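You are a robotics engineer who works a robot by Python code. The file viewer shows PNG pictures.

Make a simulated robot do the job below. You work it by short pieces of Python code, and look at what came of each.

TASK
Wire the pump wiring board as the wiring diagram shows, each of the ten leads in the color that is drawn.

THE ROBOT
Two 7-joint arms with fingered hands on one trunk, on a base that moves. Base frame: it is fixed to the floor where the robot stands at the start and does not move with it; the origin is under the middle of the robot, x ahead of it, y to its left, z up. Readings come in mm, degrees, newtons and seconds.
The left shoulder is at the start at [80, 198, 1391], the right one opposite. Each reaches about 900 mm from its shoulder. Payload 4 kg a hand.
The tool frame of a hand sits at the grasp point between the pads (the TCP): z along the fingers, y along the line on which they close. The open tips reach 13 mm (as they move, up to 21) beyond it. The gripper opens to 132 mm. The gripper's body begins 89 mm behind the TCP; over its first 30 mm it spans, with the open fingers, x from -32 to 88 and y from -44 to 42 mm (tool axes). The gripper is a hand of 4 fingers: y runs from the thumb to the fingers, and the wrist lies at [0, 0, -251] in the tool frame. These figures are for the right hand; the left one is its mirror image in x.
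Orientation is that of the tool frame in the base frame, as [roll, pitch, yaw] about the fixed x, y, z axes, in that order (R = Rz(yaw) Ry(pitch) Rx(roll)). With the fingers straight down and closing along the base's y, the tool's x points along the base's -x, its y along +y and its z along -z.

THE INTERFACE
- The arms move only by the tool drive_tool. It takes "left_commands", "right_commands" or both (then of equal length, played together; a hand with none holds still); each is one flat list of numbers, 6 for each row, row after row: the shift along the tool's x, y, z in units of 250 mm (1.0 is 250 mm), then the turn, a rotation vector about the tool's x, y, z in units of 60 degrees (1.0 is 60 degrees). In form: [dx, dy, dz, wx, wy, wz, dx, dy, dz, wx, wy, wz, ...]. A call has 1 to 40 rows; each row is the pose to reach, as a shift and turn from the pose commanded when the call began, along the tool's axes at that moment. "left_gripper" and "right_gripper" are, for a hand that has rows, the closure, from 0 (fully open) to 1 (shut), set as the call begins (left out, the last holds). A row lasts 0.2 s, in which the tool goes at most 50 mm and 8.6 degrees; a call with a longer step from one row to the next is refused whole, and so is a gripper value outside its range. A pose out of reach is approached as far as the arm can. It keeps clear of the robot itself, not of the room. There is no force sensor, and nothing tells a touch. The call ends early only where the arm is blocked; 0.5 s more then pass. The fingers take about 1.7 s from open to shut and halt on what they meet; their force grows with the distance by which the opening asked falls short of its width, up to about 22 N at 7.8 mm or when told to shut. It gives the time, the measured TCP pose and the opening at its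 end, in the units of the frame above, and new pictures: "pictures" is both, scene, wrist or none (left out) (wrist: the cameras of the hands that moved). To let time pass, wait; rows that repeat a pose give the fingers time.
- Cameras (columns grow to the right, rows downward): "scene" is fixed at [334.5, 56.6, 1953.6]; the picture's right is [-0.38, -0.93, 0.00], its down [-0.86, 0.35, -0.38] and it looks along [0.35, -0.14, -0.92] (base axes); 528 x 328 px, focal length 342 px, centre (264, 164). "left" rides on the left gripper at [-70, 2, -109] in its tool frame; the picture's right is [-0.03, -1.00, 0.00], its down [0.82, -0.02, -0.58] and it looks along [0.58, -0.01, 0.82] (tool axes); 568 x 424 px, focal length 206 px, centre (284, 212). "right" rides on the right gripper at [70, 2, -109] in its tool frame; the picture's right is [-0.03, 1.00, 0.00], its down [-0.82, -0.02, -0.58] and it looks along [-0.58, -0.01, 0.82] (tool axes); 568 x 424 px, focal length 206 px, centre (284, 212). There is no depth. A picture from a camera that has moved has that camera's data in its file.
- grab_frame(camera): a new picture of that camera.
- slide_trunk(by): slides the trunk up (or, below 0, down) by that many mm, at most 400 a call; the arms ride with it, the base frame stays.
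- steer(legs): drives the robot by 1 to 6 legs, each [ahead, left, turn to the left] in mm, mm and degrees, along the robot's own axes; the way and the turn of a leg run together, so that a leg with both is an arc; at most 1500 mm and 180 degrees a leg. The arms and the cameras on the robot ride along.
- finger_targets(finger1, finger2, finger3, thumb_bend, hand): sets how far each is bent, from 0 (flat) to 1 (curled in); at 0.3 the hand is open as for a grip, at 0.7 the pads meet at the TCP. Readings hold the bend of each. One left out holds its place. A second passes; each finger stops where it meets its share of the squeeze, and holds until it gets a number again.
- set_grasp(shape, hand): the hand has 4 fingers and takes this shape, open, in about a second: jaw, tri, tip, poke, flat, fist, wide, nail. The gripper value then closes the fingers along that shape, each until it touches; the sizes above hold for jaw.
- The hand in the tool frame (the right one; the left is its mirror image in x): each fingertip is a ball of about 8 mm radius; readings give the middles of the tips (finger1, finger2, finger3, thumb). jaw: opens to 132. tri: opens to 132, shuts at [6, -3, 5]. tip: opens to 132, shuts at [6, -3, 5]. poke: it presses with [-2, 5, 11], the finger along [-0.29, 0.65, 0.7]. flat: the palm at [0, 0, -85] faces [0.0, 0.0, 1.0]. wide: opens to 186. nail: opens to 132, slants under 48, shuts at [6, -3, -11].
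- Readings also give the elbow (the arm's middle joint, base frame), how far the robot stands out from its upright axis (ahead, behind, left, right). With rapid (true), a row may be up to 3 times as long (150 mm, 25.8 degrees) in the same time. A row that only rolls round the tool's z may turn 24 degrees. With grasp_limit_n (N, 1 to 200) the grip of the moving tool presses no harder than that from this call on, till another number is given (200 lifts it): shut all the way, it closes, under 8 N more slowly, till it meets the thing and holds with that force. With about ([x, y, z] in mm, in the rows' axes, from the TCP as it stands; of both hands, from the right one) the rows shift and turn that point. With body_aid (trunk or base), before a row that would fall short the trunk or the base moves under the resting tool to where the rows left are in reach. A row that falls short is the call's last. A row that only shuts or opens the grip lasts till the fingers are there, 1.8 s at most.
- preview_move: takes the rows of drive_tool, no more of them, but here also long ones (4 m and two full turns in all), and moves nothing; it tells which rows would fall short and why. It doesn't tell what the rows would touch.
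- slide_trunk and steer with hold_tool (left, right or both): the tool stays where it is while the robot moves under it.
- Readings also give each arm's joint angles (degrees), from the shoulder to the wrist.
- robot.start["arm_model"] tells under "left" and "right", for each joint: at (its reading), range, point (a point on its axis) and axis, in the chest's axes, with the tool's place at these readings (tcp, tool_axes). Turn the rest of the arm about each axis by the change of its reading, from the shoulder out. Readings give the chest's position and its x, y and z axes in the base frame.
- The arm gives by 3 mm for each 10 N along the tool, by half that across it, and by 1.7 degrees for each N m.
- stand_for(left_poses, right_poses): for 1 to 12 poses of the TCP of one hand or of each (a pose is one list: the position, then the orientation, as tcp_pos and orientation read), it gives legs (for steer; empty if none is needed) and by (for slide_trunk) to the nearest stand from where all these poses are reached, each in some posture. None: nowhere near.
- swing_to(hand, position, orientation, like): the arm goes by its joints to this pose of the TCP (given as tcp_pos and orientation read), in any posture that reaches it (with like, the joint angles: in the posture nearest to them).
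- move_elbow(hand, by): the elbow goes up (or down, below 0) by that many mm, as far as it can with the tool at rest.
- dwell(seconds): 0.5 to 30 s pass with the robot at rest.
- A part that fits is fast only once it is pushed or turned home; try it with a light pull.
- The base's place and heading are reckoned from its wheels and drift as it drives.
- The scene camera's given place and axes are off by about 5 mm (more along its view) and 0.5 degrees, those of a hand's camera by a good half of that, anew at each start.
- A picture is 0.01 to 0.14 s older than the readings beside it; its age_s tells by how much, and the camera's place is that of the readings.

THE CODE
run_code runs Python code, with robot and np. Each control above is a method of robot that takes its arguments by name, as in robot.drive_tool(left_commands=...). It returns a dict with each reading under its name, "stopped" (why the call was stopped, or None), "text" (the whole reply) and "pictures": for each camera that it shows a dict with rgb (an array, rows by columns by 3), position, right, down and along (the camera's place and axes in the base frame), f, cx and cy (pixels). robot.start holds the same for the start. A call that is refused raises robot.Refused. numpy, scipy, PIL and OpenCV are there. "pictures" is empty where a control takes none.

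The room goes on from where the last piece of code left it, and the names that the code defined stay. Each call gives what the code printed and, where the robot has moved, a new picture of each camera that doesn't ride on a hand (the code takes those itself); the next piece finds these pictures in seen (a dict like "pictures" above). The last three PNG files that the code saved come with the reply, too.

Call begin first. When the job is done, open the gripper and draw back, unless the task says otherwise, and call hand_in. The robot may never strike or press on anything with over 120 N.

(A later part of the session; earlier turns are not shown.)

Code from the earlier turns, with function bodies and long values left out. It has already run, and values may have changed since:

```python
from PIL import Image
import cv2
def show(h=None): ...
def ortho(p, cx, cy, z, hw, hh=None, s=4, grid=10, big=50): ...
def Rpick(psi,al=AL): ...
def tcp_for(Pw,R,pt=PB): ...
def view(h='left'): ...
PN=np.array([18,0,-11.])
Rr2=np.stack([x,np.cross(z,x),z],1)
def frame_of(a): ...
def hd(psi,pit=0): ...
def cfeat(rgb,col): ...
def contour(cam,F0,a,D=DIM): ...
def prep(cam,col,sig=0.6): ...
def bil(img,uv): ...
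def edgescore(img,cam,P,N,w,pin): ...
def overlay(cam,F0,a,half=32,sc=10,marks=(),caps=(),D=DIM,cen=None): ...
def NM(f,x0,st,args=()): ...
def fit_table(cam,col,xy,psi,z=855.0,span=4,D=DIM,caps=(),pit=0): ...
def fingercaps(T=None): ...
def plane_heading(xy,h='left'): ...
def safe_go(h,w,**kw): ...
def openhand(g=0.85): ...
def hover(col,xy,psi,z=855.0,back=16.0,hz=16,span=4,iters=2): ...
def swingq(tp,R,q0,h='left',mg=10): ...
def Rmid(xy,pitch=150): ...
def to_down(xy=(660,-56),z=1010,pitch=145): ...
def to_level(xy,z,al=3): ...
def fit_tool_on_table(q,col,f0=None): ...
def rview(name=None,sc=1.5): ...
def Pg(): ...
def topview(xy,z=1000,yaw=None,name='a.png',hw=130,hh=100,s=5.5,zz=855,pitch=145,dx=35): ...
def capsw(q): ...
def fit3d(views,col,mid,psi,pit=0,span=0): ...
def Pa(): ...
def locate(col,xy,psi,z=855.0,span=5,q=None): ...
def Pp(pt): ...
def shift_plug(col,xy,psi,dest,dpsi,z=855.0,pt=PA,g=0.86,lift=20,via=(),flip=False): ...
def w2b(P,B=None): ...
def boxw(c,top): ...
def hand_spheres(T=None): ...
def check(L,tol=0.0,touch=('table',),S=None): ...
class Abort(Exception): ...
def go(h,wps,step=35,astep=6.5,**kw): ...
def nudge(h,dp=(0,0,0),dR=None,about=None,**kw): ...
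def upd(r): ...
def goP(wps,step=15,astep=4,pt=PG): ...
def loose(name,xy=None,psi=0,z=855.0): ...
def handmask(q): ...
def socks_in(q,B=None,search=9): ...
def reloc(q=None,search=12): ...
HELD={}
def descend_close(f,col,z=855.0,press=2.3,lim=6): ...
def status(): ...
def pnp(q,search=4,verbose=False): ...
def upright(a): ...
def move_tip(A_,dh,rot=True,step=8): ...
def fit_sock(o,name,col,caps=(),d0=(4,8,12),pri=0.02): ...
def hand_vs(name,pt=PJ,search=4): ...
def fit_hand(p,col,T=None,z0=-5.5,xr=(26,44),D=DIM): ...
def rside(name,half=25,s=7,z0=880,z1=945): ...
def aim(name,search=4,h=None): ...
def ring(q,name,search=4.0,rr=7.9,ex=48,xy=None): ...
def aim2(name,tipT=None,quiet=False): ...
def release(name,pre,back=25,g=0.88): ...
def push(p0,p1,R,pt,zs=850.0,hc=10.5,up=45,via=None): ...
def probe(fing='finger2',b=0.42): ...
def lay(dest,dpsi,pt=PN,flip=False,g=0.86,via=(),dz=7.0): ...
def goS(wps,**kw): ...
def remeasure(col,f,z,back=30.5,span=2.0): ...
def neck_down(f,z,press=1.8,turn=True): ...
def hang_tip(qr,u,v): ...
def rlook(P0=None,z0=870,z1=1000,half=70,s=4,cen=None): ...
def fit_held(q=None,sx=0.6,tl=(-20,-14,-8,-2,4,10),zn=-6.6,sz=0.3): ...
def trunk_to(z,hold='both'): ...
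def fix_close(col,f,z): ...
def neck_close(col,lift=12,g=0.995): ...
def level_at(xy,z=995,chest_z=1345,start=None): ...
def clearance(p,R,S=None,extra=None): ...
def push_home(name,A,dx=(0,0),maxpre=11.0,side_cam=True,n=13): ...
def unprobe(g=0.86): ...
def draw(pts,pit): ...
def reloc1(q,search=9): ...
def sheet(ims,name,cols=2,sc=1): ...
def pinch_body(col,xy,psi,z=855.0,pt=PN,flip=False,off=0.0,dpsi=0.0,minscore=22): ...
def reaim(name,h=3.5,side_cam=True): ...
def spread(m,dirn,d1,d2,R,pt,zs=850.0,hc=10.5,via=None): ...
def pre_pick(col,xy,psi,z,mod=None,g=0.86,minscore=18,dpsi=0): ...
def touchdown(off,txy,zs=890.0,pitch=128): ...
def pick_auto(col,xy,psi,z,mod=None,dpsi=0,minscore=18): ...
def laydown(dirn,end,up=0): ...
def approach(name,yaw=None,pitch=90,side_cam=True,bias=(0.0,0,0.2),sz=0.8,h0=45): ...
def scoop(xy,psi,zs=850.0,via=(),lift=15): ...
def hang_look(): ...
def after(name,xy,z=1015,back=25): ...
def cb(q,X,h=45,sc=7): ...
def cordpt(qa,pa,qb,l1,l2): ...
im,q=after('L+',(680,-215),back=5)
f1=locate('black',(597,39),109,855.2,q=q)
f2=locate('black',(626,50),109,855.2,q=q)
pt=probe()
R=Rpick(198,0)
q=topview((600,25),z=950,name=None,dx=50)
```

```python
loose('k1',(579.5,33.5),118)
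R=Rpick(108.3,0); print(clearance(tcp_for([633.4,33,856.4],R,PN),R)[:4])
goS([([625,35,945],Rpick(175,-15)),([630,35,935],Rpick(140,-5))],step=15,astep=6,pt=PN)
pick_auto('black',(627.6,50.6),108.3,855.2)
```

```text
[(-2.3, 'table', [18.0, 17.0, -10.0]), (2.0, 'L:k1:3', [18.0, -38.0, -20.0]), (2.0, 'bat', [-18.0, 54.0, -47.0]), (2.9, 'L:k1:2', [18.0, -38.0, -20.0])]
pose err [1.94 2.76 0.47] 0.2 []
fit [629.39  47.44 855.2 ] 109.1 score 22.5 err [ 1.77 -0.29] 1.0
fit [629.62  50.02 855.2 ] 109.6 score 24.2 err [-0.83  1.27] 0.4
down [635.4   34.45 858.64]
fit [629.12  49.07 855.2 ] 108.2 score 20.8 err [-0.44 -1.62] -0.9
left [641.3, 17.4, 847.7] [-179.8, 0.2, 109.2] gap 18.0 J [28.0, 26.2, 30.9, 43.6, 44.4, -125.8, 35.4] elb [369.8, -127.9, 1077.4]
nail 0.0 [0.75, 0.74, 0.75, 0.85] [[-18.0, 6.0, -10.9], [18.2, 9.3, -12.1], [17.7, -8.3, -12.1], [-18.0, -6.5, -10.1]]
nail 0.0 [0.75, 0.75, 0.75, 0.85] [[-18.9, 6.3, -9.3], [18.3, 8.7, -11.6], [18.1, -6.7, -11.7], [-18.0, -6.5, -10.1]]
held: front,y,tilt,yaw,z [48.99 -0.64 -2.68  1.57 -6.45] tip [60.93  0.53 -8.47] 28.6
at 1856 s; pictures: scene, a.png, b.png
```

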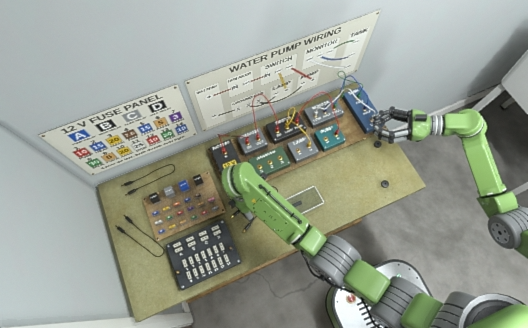

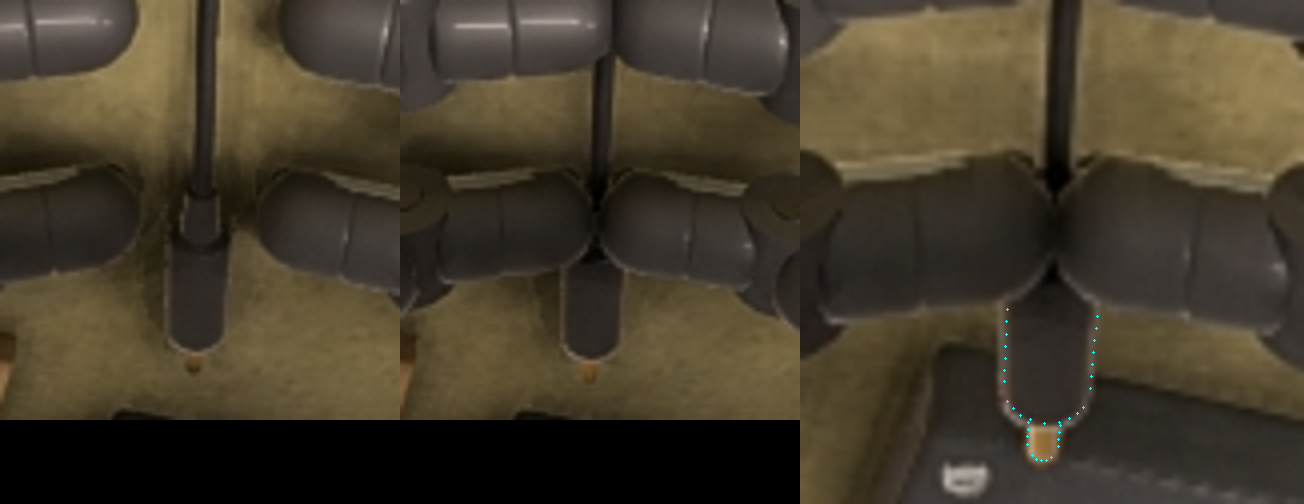

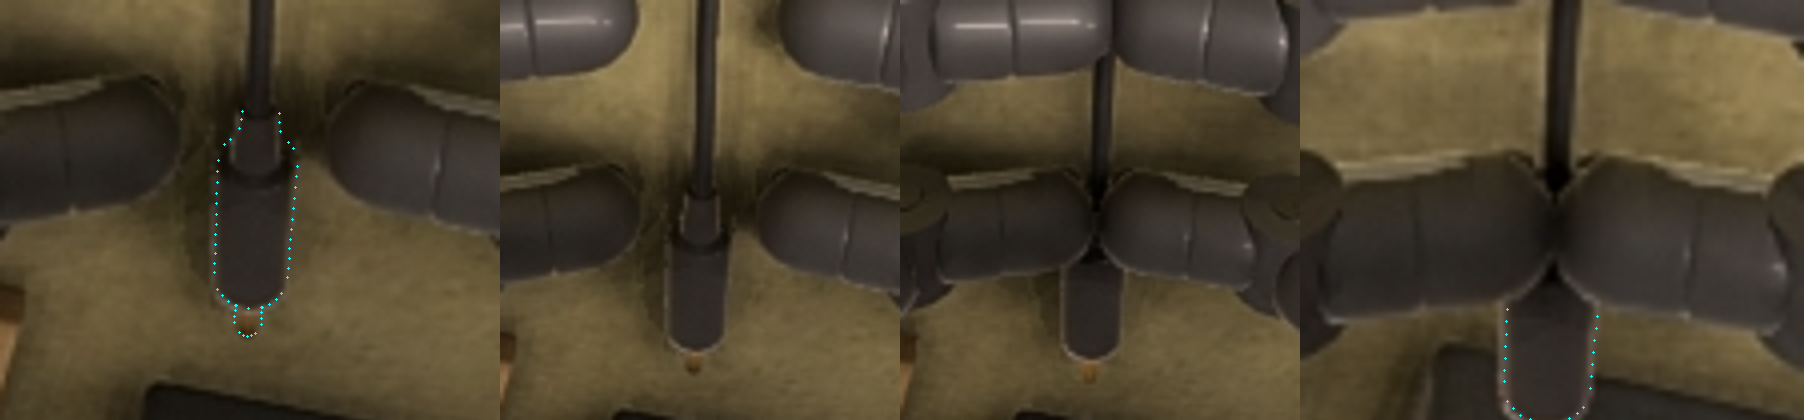

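```python
loose('k1')
goS([([635,30,940],Rpick(125,-5)),([630,20,990],Rpick(165,-20)),([635,10,1040],Rmid((635,10),145))],step=12,astep=5,pt=PN)
trunk_to(1385)
goS([([645,5,1120],Rmid((645,5),135)),([660,0,1205],Rmid((660,0),128))],step=12,astep=5,pt=PN); show('left')
ex,q=hang_look()
```

```text
chest z 1375.7
left [676.9, 7.3, 1210.7] [-179.7, 52.1, -155.0] gap 0.0 J [25.8, -14.1, 80.6, 68.1, 31.3, -99.0, 119.8] elb [274.3, -181.3, 1178.6]
[ 659.09   -0.79 1203.05] [0.91 0.42 0.  ]
at 1873 s; pictures: scene, a.png
```

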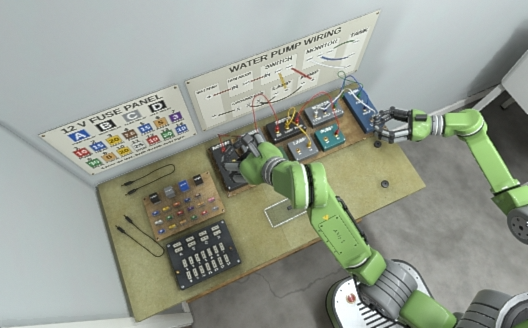

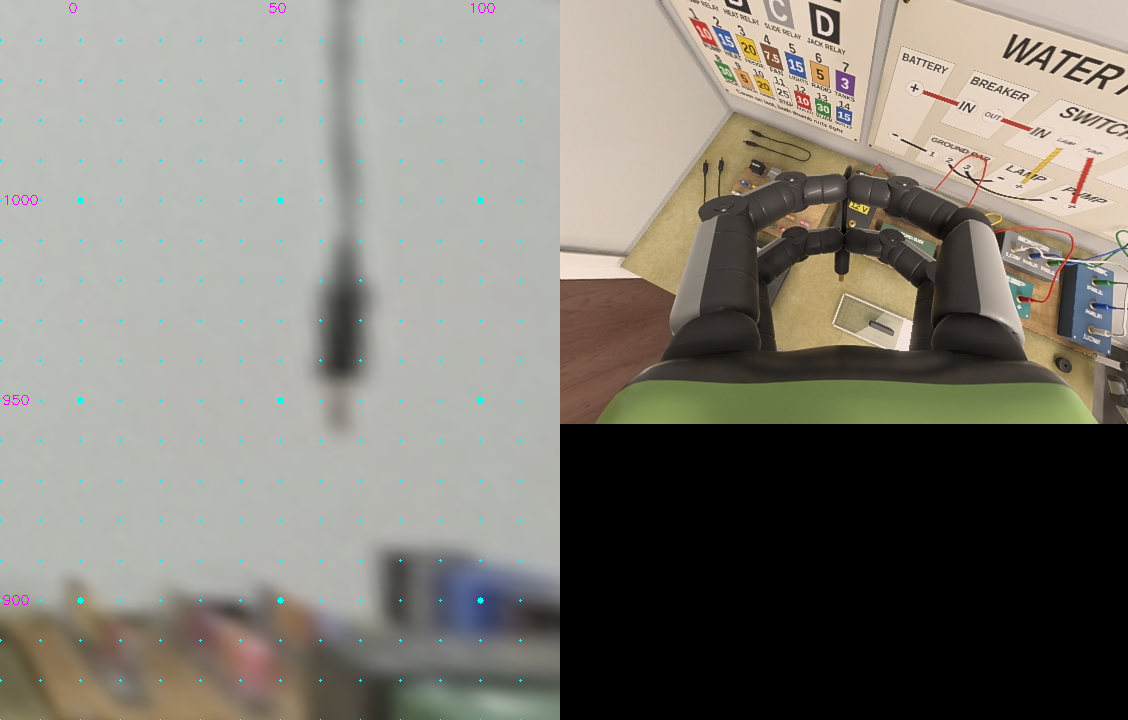

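```python
touchdown(np.r_[ex[:2]*64,-259],(731,-76))
```

```text
P [ 669.02  -91.95 1151.  ]
left [689.8, -86.5, 1156.7] [-179.9, 51.9, -165.2] gap 0.0 J [16.5, -23.5, 77.1, 75.8, 29.0, -92.3, 116.1] elb [248.2, -211.9, 1147.5]
at 1882 s; pictures: scene, a.png
```

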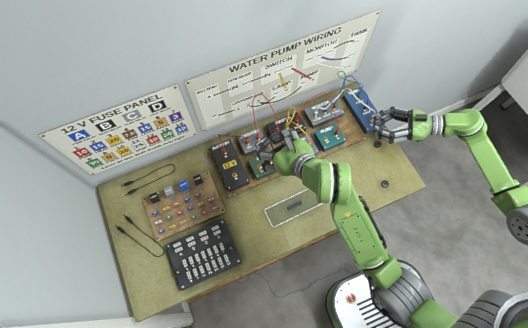

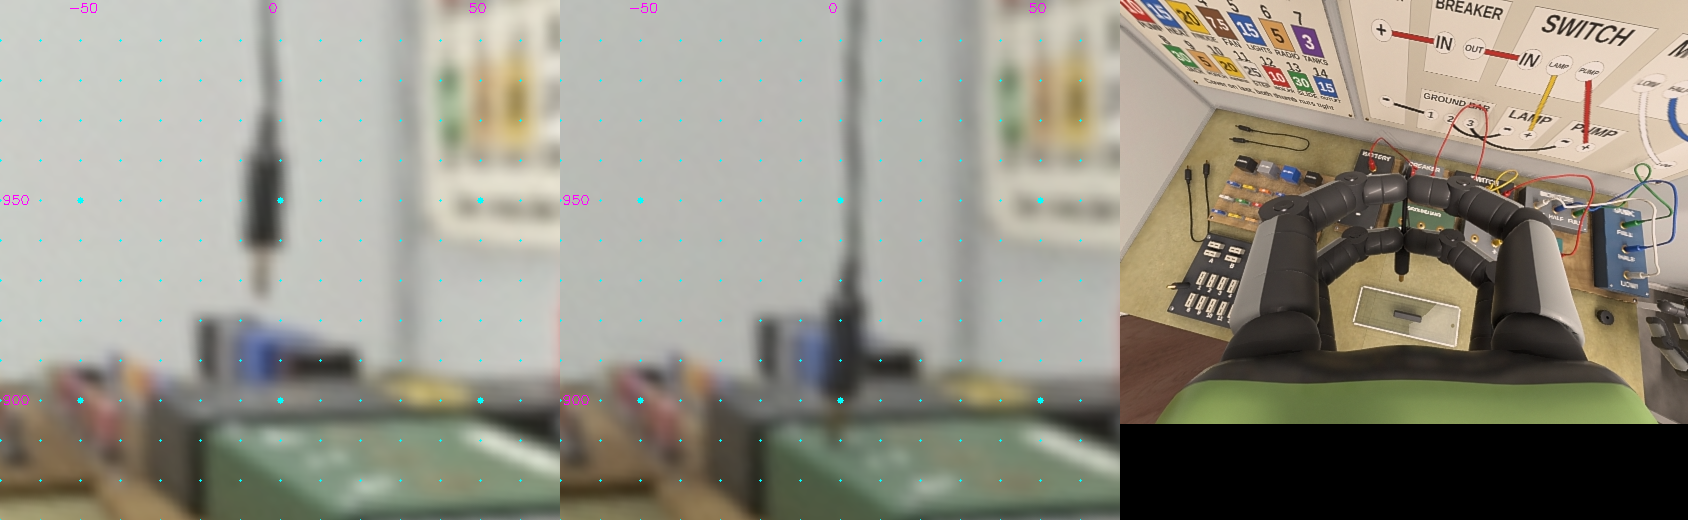

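```python
laydown(-66,np.array([722,-245,1010.]))
upd(robot.dwell(seconds=0.5)); q=view(); o=fit_held(q,sx=1.2,sz=0.8)
sheet([cv2.resize(q['rgb'],None,fx=2,fy=2,interpolation=cv2.INTER_CUBIC),o['im']],'a.png')
```

```text
pose err [-1.49  3.02  0.63] 0.3 []
pose err [ 3.27 -0.85 -1.6 ] 0.3 []
left [737.2, -246.0, 1025.8] [176.5, 87.1, 176.0] gap 0.0 J [-1.1, -22.4, 38.5, 76.0, -4.2, -5.8, 96.9] elb [177.6, -239.0, 1065.0]
held: front,y,tilt,yaw,z [51.2   0.45 -2.81  0.14 -6.68] tip [63.15  0.56 -8.89] 46.1
at 1890 s; pictures: scene, a.png
```

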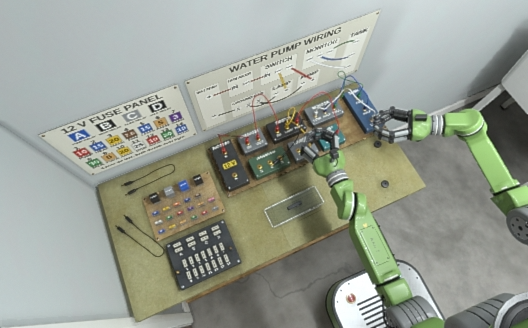

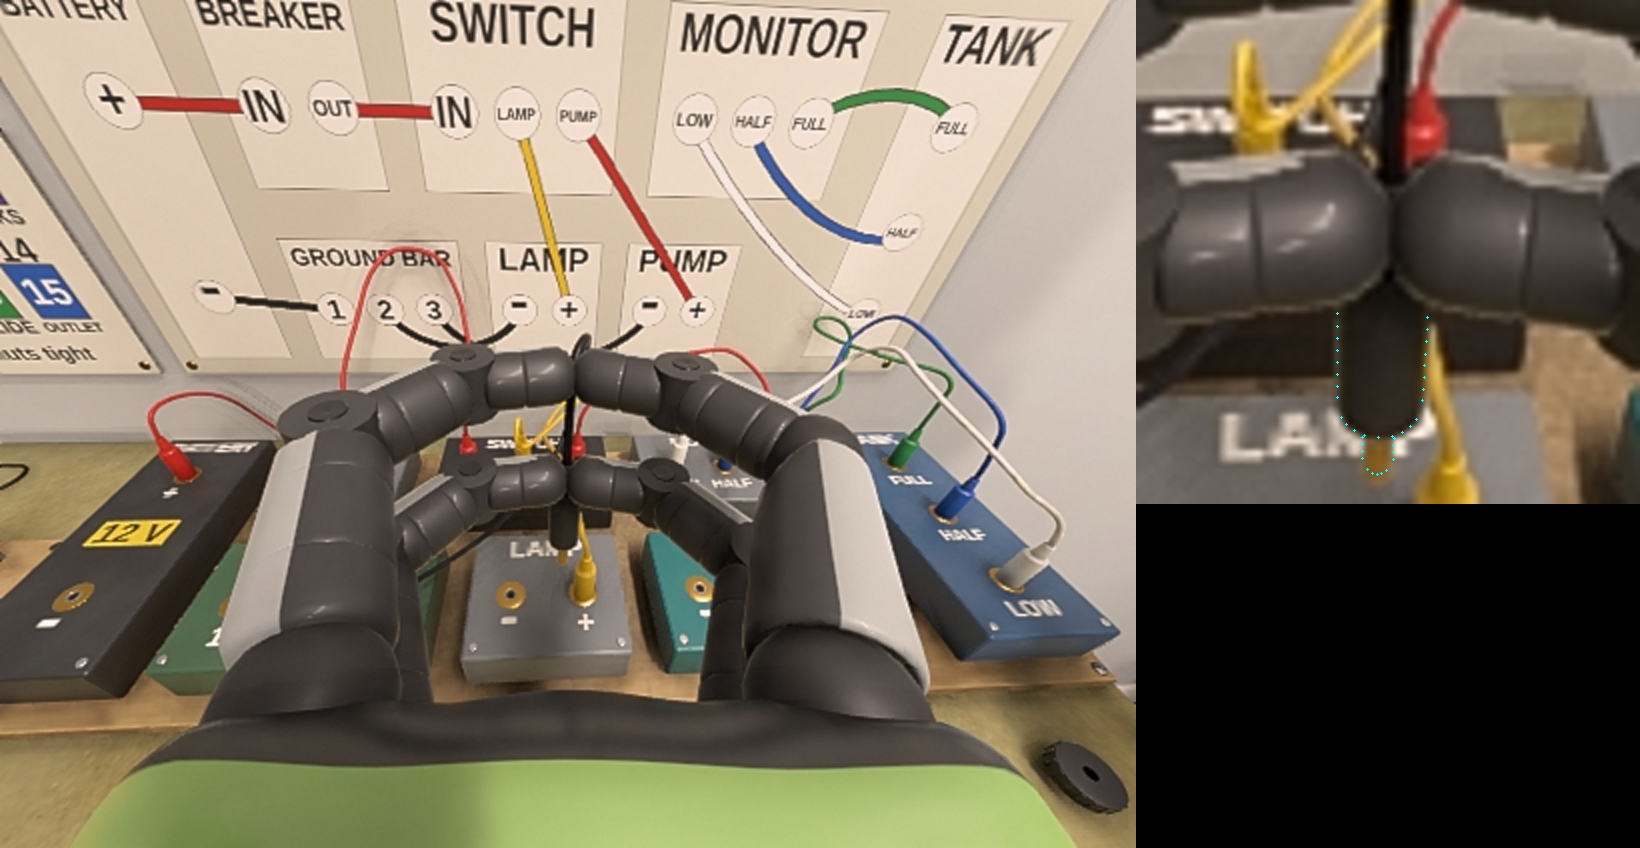

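```python
print(safe_go('right',[(np.array([688,-512,1000.]),Rr2)],step=20)); show('right')
trunk_to(1360)
goS([([735,-290,1000],Rmid((735,-290),92))],step=10,pt=PN)
t1=HELD['fit']['tip'].copy()
A=approach('P-',pitch=91,h0=50)
```

```text
pose err [-0.8  0.5 -3.3] 0.2 []
True
right [687.2, -511.5, 996.7] [179.7, 75.7, -121.3] gap 11.9 J [12.5, -7.0, 40.8, 58.3, -130.7, 86.3, -18.3] elb [261.3, -655.0, 1088.0]
chest z 1366.3
clear at home [(9.8, 'plug P+', [18.0, -28.0, -20.0]), (17.0, 'plug L+', [18.0, 37.0, -33.0]), (20.2, 'lamp', [18.0, 45.0, -47.0])]
left [764.9, -326.7, 970.2] [-172.1, 89.2, 179.4] gap 0.0 J [-8.6, -10.2, 30.2, 61.2, -0.7, 9.3, 86.2] elb [219.2, -248.3, 1058.4]
held: front,y,tilt,yaw,z [50.39  0.61 -4.72 -0.32 -6.4 ] tip [ 62.24   0.36 -10.05] 31.5
AIM P- ring [ 0.7 -1. ] 66 | tip err [1.1 1.8] h 18.2 | neck err [-2.9  2. ] h 62.4
AIM P- ring [ 1.2 -1. ] 69 | tip err [-0.9 -0.2] h 9.1 | neck err [-4.9  0.1] h 53.3
AIM P- ring [ 0.4 -0.6] 59 | tip err [-0. -0.] h 2.2 | neck err [-4.1  0.2] h 46.4
at 1898 s; pictures: scene, a.png
```

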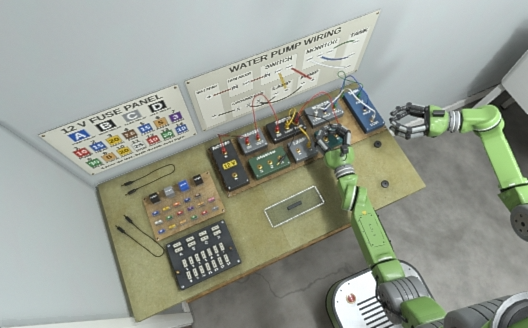

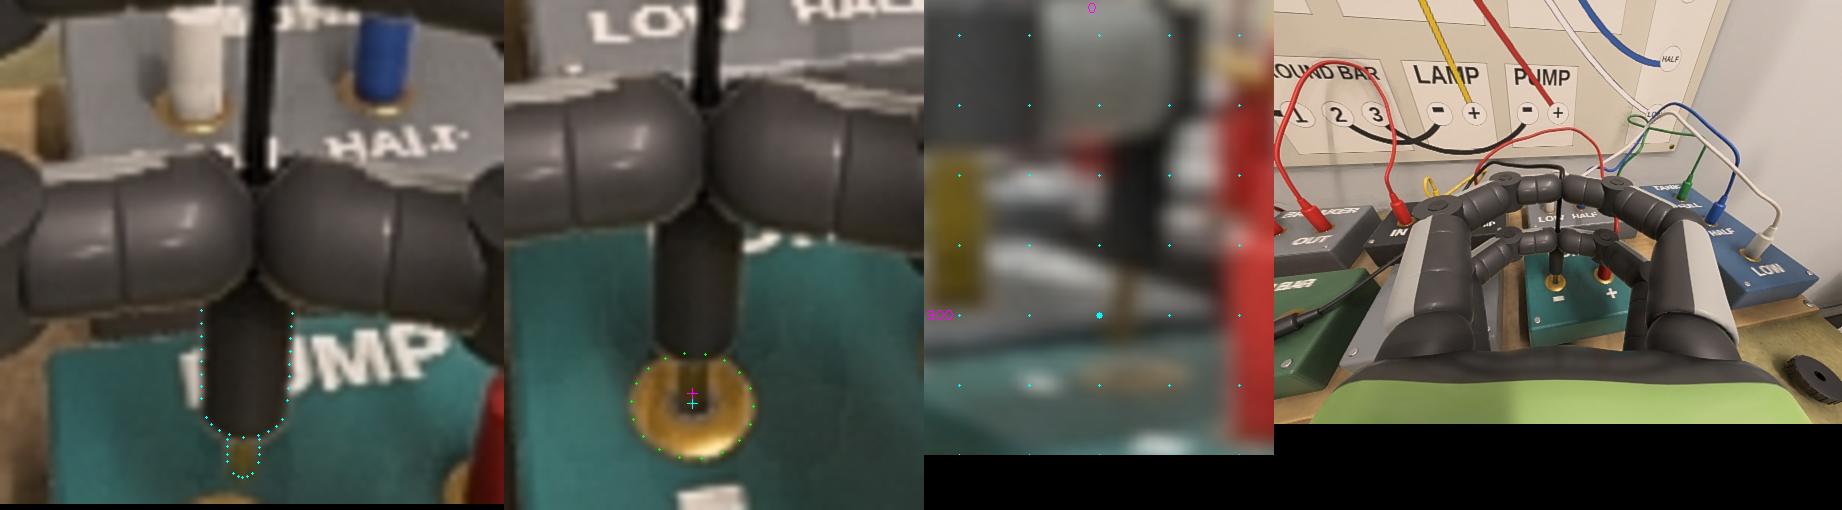

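```python
HELD['tip']=np.array([60.4,0.36,-11.6]); A=reaim('P-',h=3.0)
```

```text
AIM P- ring [ 0.4 -0.6] 60 | tip err [ 1.6 -0.3] h 4.0 | neck err [-4.1  0.2] h 46.4
AIM P- ring [ 0.9 -0.4] 62 | tip err [-0.5 -0.6] h 3.8 | neck err [-6.2 -0.1] h 46.2
at 1899 s; pictures: scene, a.png
```

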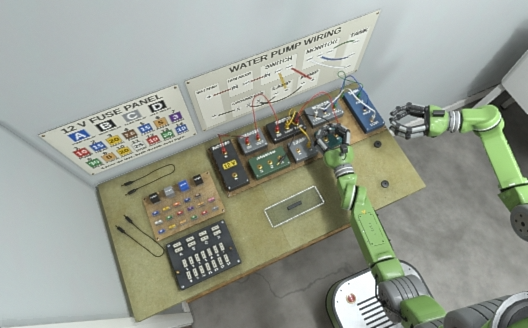

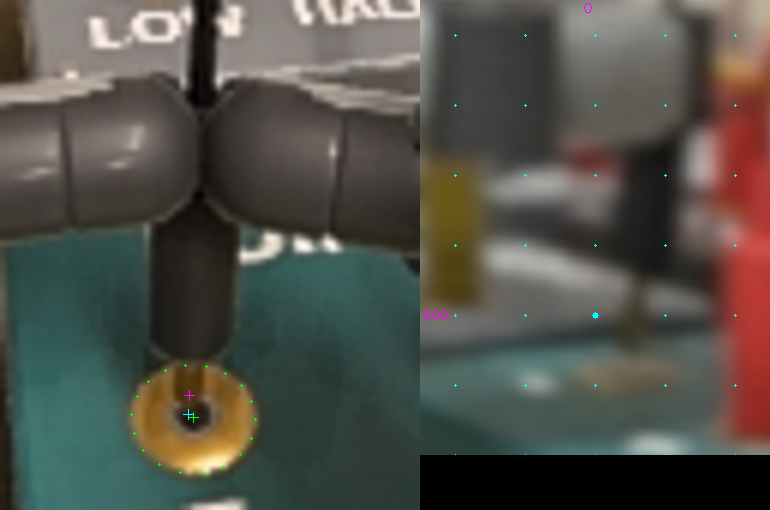

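```python
A=push_home('P-',A,dx=(0.2,0)); print(A['ok'])
```

```text
AIM P- ring [ 2.4 -1.4] 61 | tip err [ 0.9 -0.1] h 5.5 | neck err [-4.7  0.4] h 47.9
k 0 depth 2.3 neck h 40.1 pre -0.3 neck err [-5.4  1.1]
k 1 depth 4.1 neck h 38.2 pre 0.9 neck err [-5.3  0.4]
k 2 depth 5.2 neck h 37.2 pre 2.8 neck err [-3.5  0. ]
k 3 depth 6.6 neck h 35.7 pre 4.4 neck err [-3.2  0.5]
k 4 depth 10.5 neck h 31.8 pre 3.5 neck err [-0.4 -0.4]
k 5 depth 10.9 neck h 31.4 pre 6.1 neck err [ 0.8 -0.6]
k 6 depth 11.0 neck h 31.3 pre 9.0 neck err [ 0.5 -0.2]
k 7 depth 11.6 neck h 30.7 pre 10.4 neck err [-0.1  0.2]
k 8 depth 11.7 neck h 30.7 pre 10.9 neck err [0.  0.2]
HOME
True
at 1908 s; pictures: scene, a.png
```

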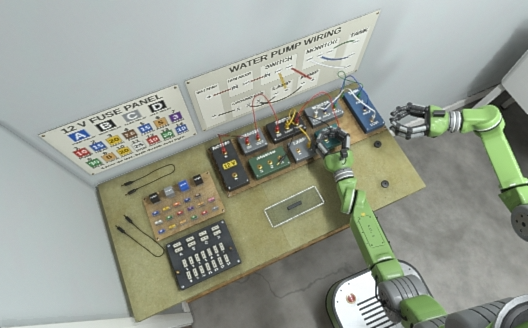

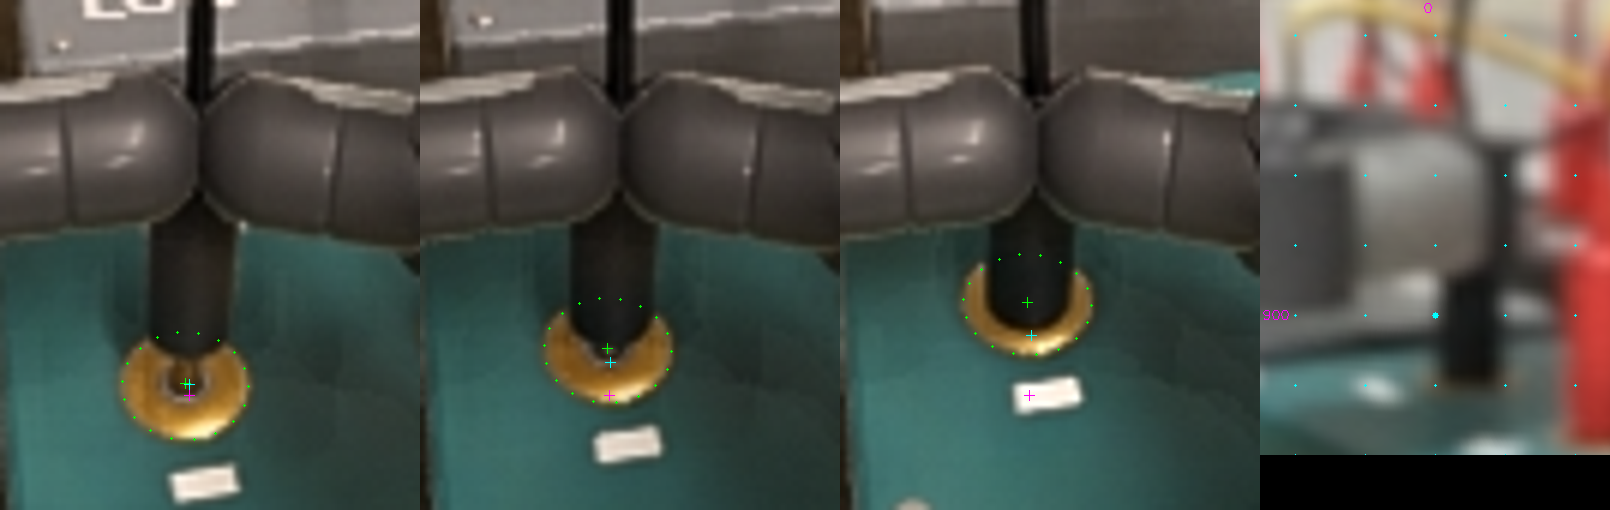

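```python
im,q=after('P-',(685,-200),back=8)
sheet([im,cv2.resize(q['rgb'],None,fx=2.4,fy=2.4,interpolation=cv2.INTER_CUBIC)],'a.png'); show('left')
Image.fromarray(ortho(q,760,-150,895,110,70,5)).save('b.png')
```

```text
swing [   4.   -8.   50.   78.   32. -103.  122.] -> [4.1, -10.3, 56.1, 74.8, 32.4, -103.1, 122.1]
left [703.4, -198.8, 1020.5] [179.9, 34.8, -176.1] gap 16.6 J [4.1, -10.2, 55.7, 74.8, 32.2, -102.9, 122.1] elb [275.6, -228.8, 1106.7]
at 1917 s; pictures: scene, a.png, b.png
```

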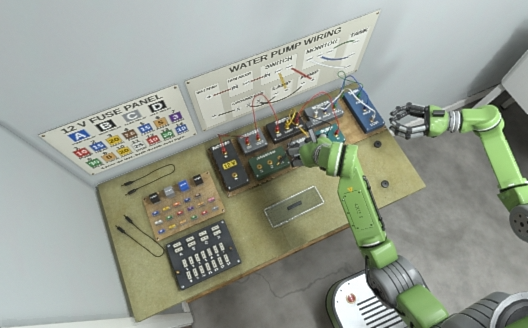

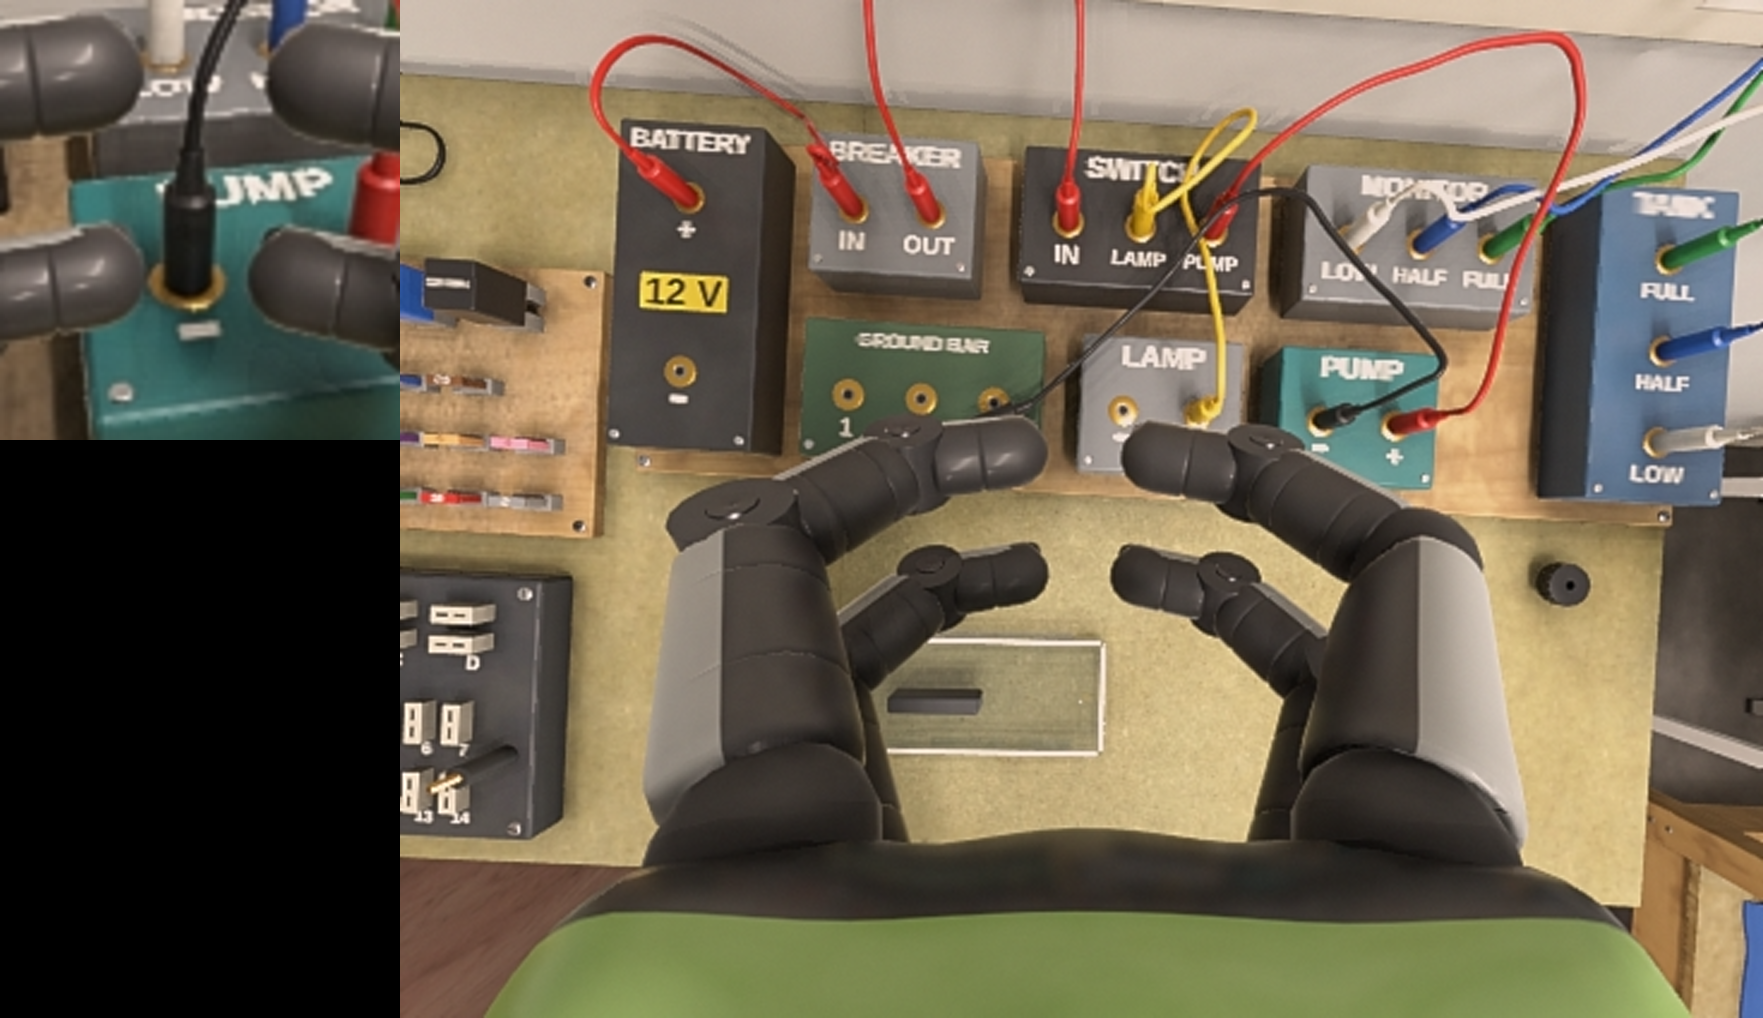

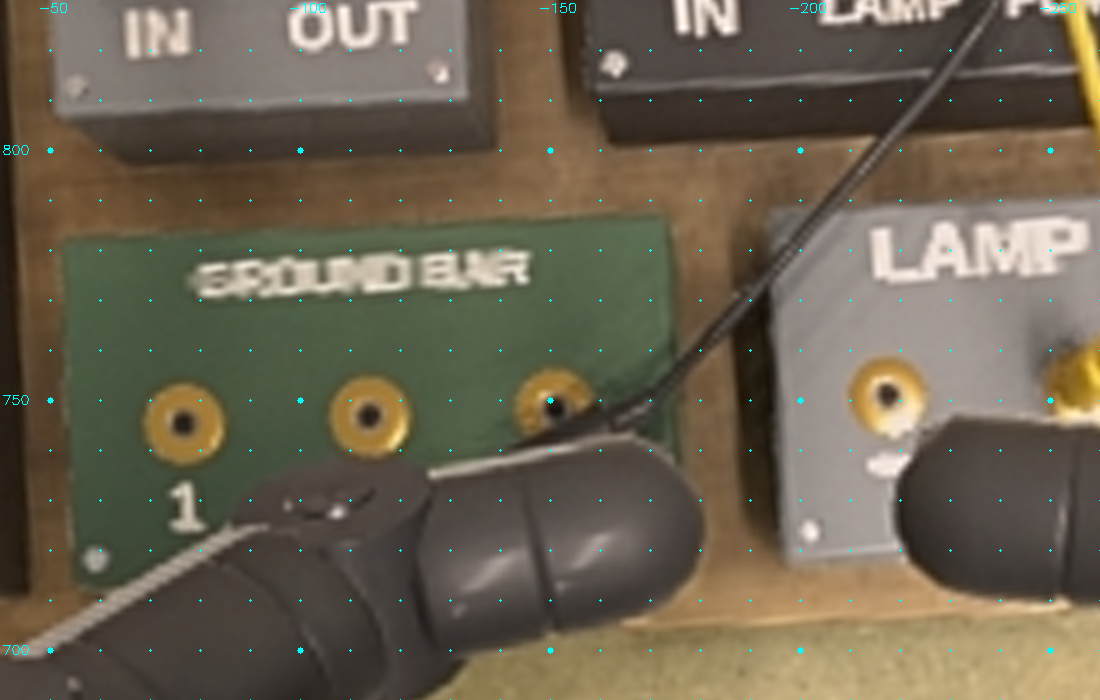

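```python
trunk_to(1290)
qa=q
q=topview((725,-140),z=965,name=None,dx=45)
Image.fromarray(ortho(q,760,-165,895,90,65,6)).save('a.png')
f=locate('black',(739,-149),115,895.3,span=6,q=q); Image.fromarray(overlay(q,f['F'],f['a'],40,6)).save('b.png')
```

```text
chest z 1293.5
loc [ 738.72 -151.84  895.3 ] 118.1 28.4
at 1920 s; pictures: scene, a.png, b.png
```

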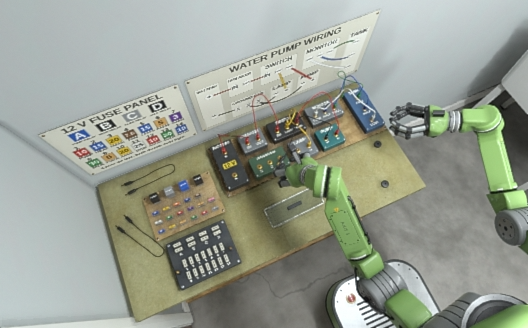

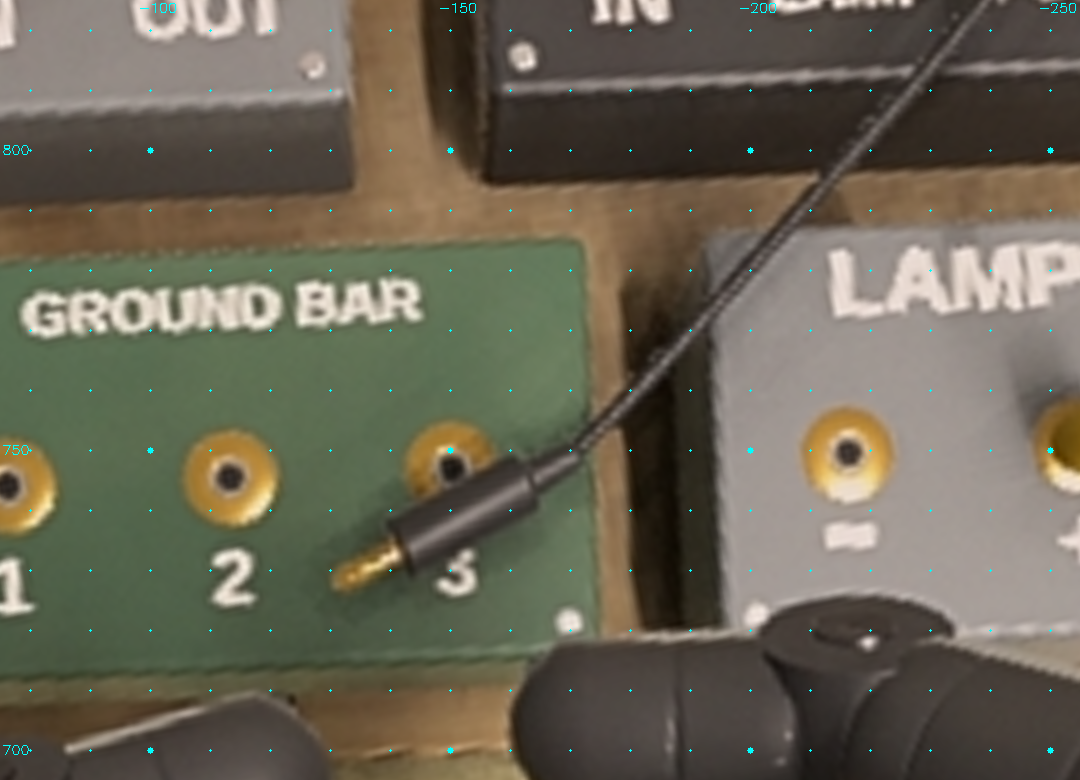

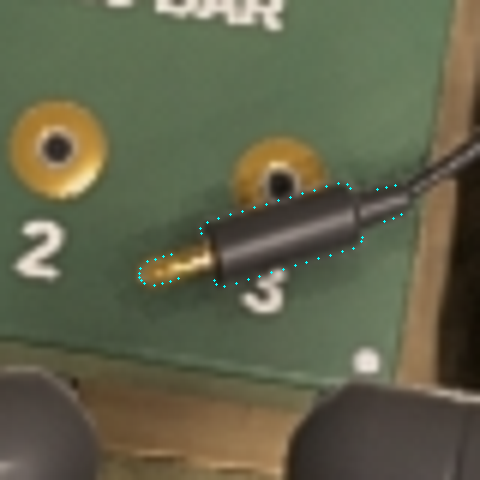

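```python
goS([([735,-155,945],Rpick(150,-15))],step=15,astep=6,pt=PN)
pick_auto('black',(738.7,-151.8),118,895.3,mod=('gnd','lamp'),dpsi=8,minscore=16)
```

```text
pose err [-1.72  0.92 -2.63] 0.4 []
fit [ 740.22 -153.26  895.3 ] 119.0 score 21.8 err [1.92 0.05] 1.0
fit [ 741.2  -153.58  895.3 ] 117.8 score 20.6 err [ 0.41 -0.39] -1.1
down [ 748.65 -169.29  897.96]
fit [ 739.07 -154.15  895.3 ] 117.7 score 21.6 err [-0.03  0.01] -8.1
left [759.1, -183.9, 886.9] [-179.8, -0.2, 125.7] gap 16.3 J [5.1, 47.0, 20.4, 28.4, 39.8, -118.1, 70.4] elb [451.7, -213.1, 1142.7]
nail 1.2 [0.75, 0.75, 0.75, 0.86] [[-17.7, 7.0, -11.0], [18.7, 7.4, -11.6], [18.1, -8.0, -10.3], [-18.1, -7.7, -10.7]]
nail 0.0 [0.75, 0.75, 0.75, 0.86] [[-18.2, 5.9, -10.6], [19.0, 6.3, -10.5], [18.1, -8.0, -10.3], [-18.0, -8.0, -10.5]]
held: front,y,tilt,yaw,z [50.54 -0.46  2.22  0.99 -6.58] tip [62.5   0.31 -4.85] 34.1
at 1934 s; pictures: scene, a.png, b.png
```

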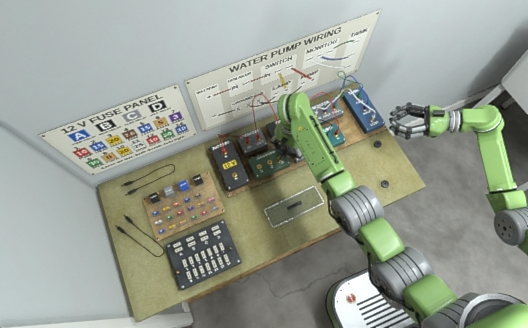

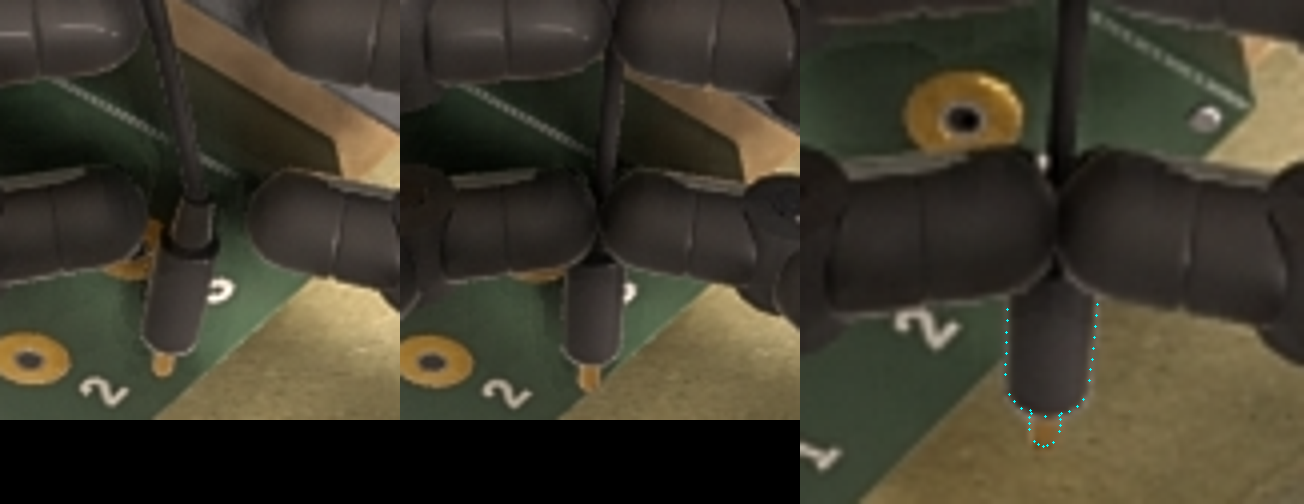

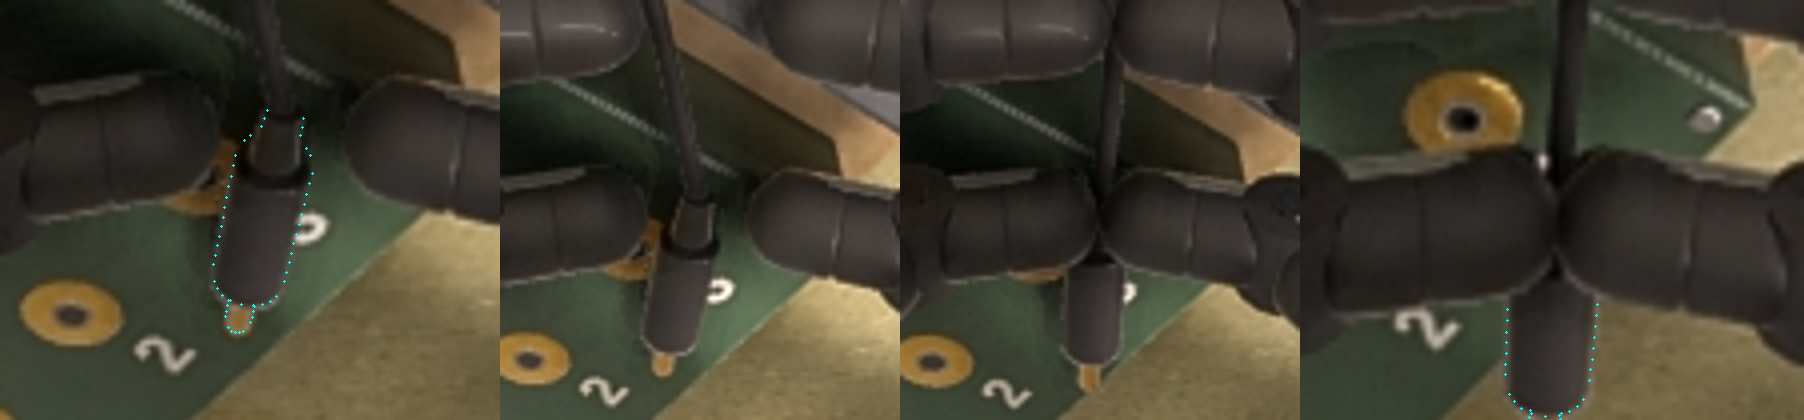

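```python
level_at((742,-155),z=985,chest_z=1360)
print(safe_go('right',[(np.array([680,-345,1000.]),Rr2)],step=20)); show('right')
upd(robot.dwell(seconds=0.5)); o=fit_held(sx=1.2,sz=0.8); t1=o['tip'].copy()
A=approach('G3',pitch=93,h0=40)
```

```text
chest z 1350.8
left [754.4, -153.6, 1000.7] [176.3, 88.2, -175.6] gap 0.0 J [8.0, -12.8, 26.6, 78.8, -0.4, -5.0, 92.8] elb [197.7, -232.6, 1034.6]
nail 0.0 [0.76, 0.75, 0.75, 0.86] [[-18.1, 3.7, -10.9], [19.0, 6.3, -10.5], [18.6, -7.0, -11.2], [-19.6, -6.2, -12.0]]
pose err [2.2 1.9 1.8] 0.1 []
True
right [682.2, -343.1, 1001.8] [179.8, 75.7, -121.1] gap 11.9 J [-11.3, -11.7, 48.1, 58.8, -129.1, 59.9, 2.8] elb [252.6, -614.4, 1077.1]
held: front,y,tilt,yaw,z [50.7   0.08  3.28 -0.16 -6.35] tip [62.63 -0.04 -3.79] 30.5
clear at home [(21.6, 'lamp', [18.0, -44.0, -47.0]), (22.2, 'gnd', [18.0, 27.0, -20.0]), (36.9, 'handle', [0.0, 0.0, -160.0])]
left [755.8, -146.7, 969.3] [-176.5, 86.9, -168.0] gap 0.0 J [8.5, -9.6, 22.7, 75.0, 4.7, -1.2, 86.1] elb [206.5, -228.4, 1030.1]
held: front,y,tilt,yaw,z [50.36 -0.43  2.19  0.43 -5.96] tip [62.33 -0.1  -4.26] 25.2
AIM G3 ring [ 0.1 -1.3] 45 | tip err [ 0.4 -0.9] h 17.2 | neck err [ 0.5 -0.7] h 61.6
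AIM G3 ring [ 0.2 -2.2] 47 | tip err [0.6 0.5] h 7.8 | neck err [0.7 0.7] h 52.2
AIM G3 ring [ 0.7 -0.8] 48 | tip err [-1.5  0.6] h 4.8 | neck err [-1.5  0.7] h 49.2
AIM G3 ring [0.6 0.6] 42 | tip err [ 0.6 -0.3] h 4.7 | neck err [ 0.7 -0.2] h 49.1
at 1952 s; pictures: scene, a.png
```

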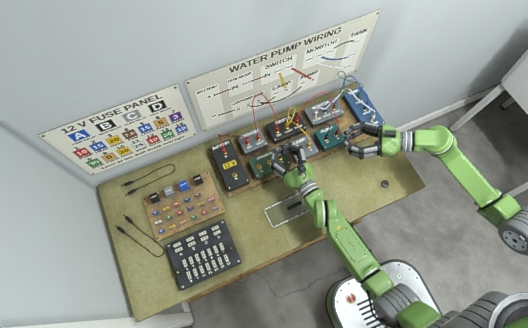

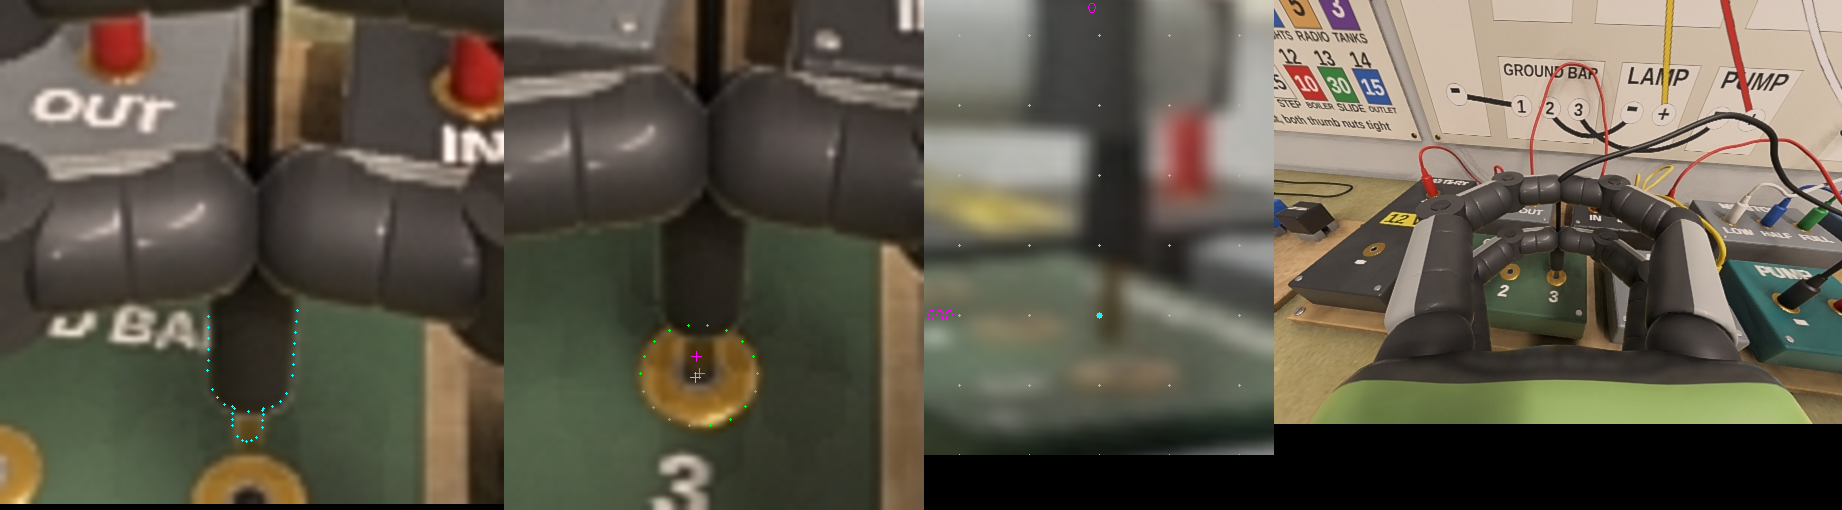

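```python
print(HELD['tip']); HELD['tip']=np.array([61.6,-1.0,-5.2]); A=reaim('G3',h=3.5)
```

```text
[62.33 -0.1  -4.06]
AIM G3 ring [0.6 0.6] 45 | tip err [1.6 0.7] h 5.5 | neck err [ 0.6 -0.2] h 49.1
AIM G3 ring [-0.1 -0.7] 46 | tip err [-0.3  0.6] h 2.8 | neck err [-1.2 -0.2] h 46.4
at 1953 s; pictures: scene, a.png
```

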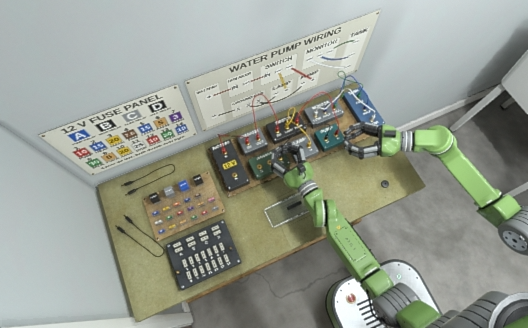

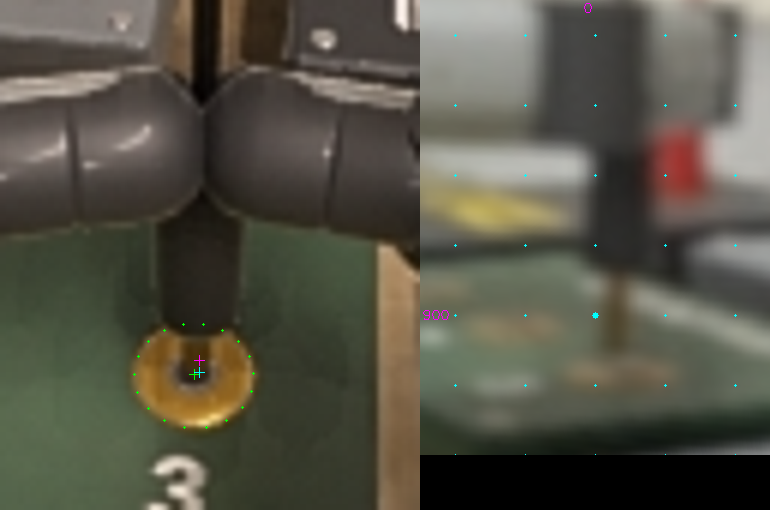

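```python
A=push_home('G3',A,dx=(0.6,-0.1)); print(A['ok'])
```

```text
k 0 depth 1.5 neck h 42.1 pre 0.5 neck err [-1.8 -0.2]
k 1 depth 2.6 neck h 41.0 pre 2.4 neck err [-1.3 -1.4]
k 2 depth 4.4 neck h 39.2 pre 3.6 neck err [ 0.1 -0.8]
k 3 depth 7.2 neck h 36.4 pre 3.8 neck err [-2.  -0.4]
k 4 depth 6.3 neck h 37.3 pre 7.7 neck err [0.5 0. ]
k 5 depth 9.2 neck h 34.4 pre 7.8 neck err [-1.7  0.5]
k 6 depth 12.9 neck h 30.7 pre 7.1 neck err [-0.1  0.5]
k 7 depth 12.9 neck h 30.7 pre 10.1 neck err [0.4 0.3]
HOME
True
at 1961 s; pictures: scene, a.png
```

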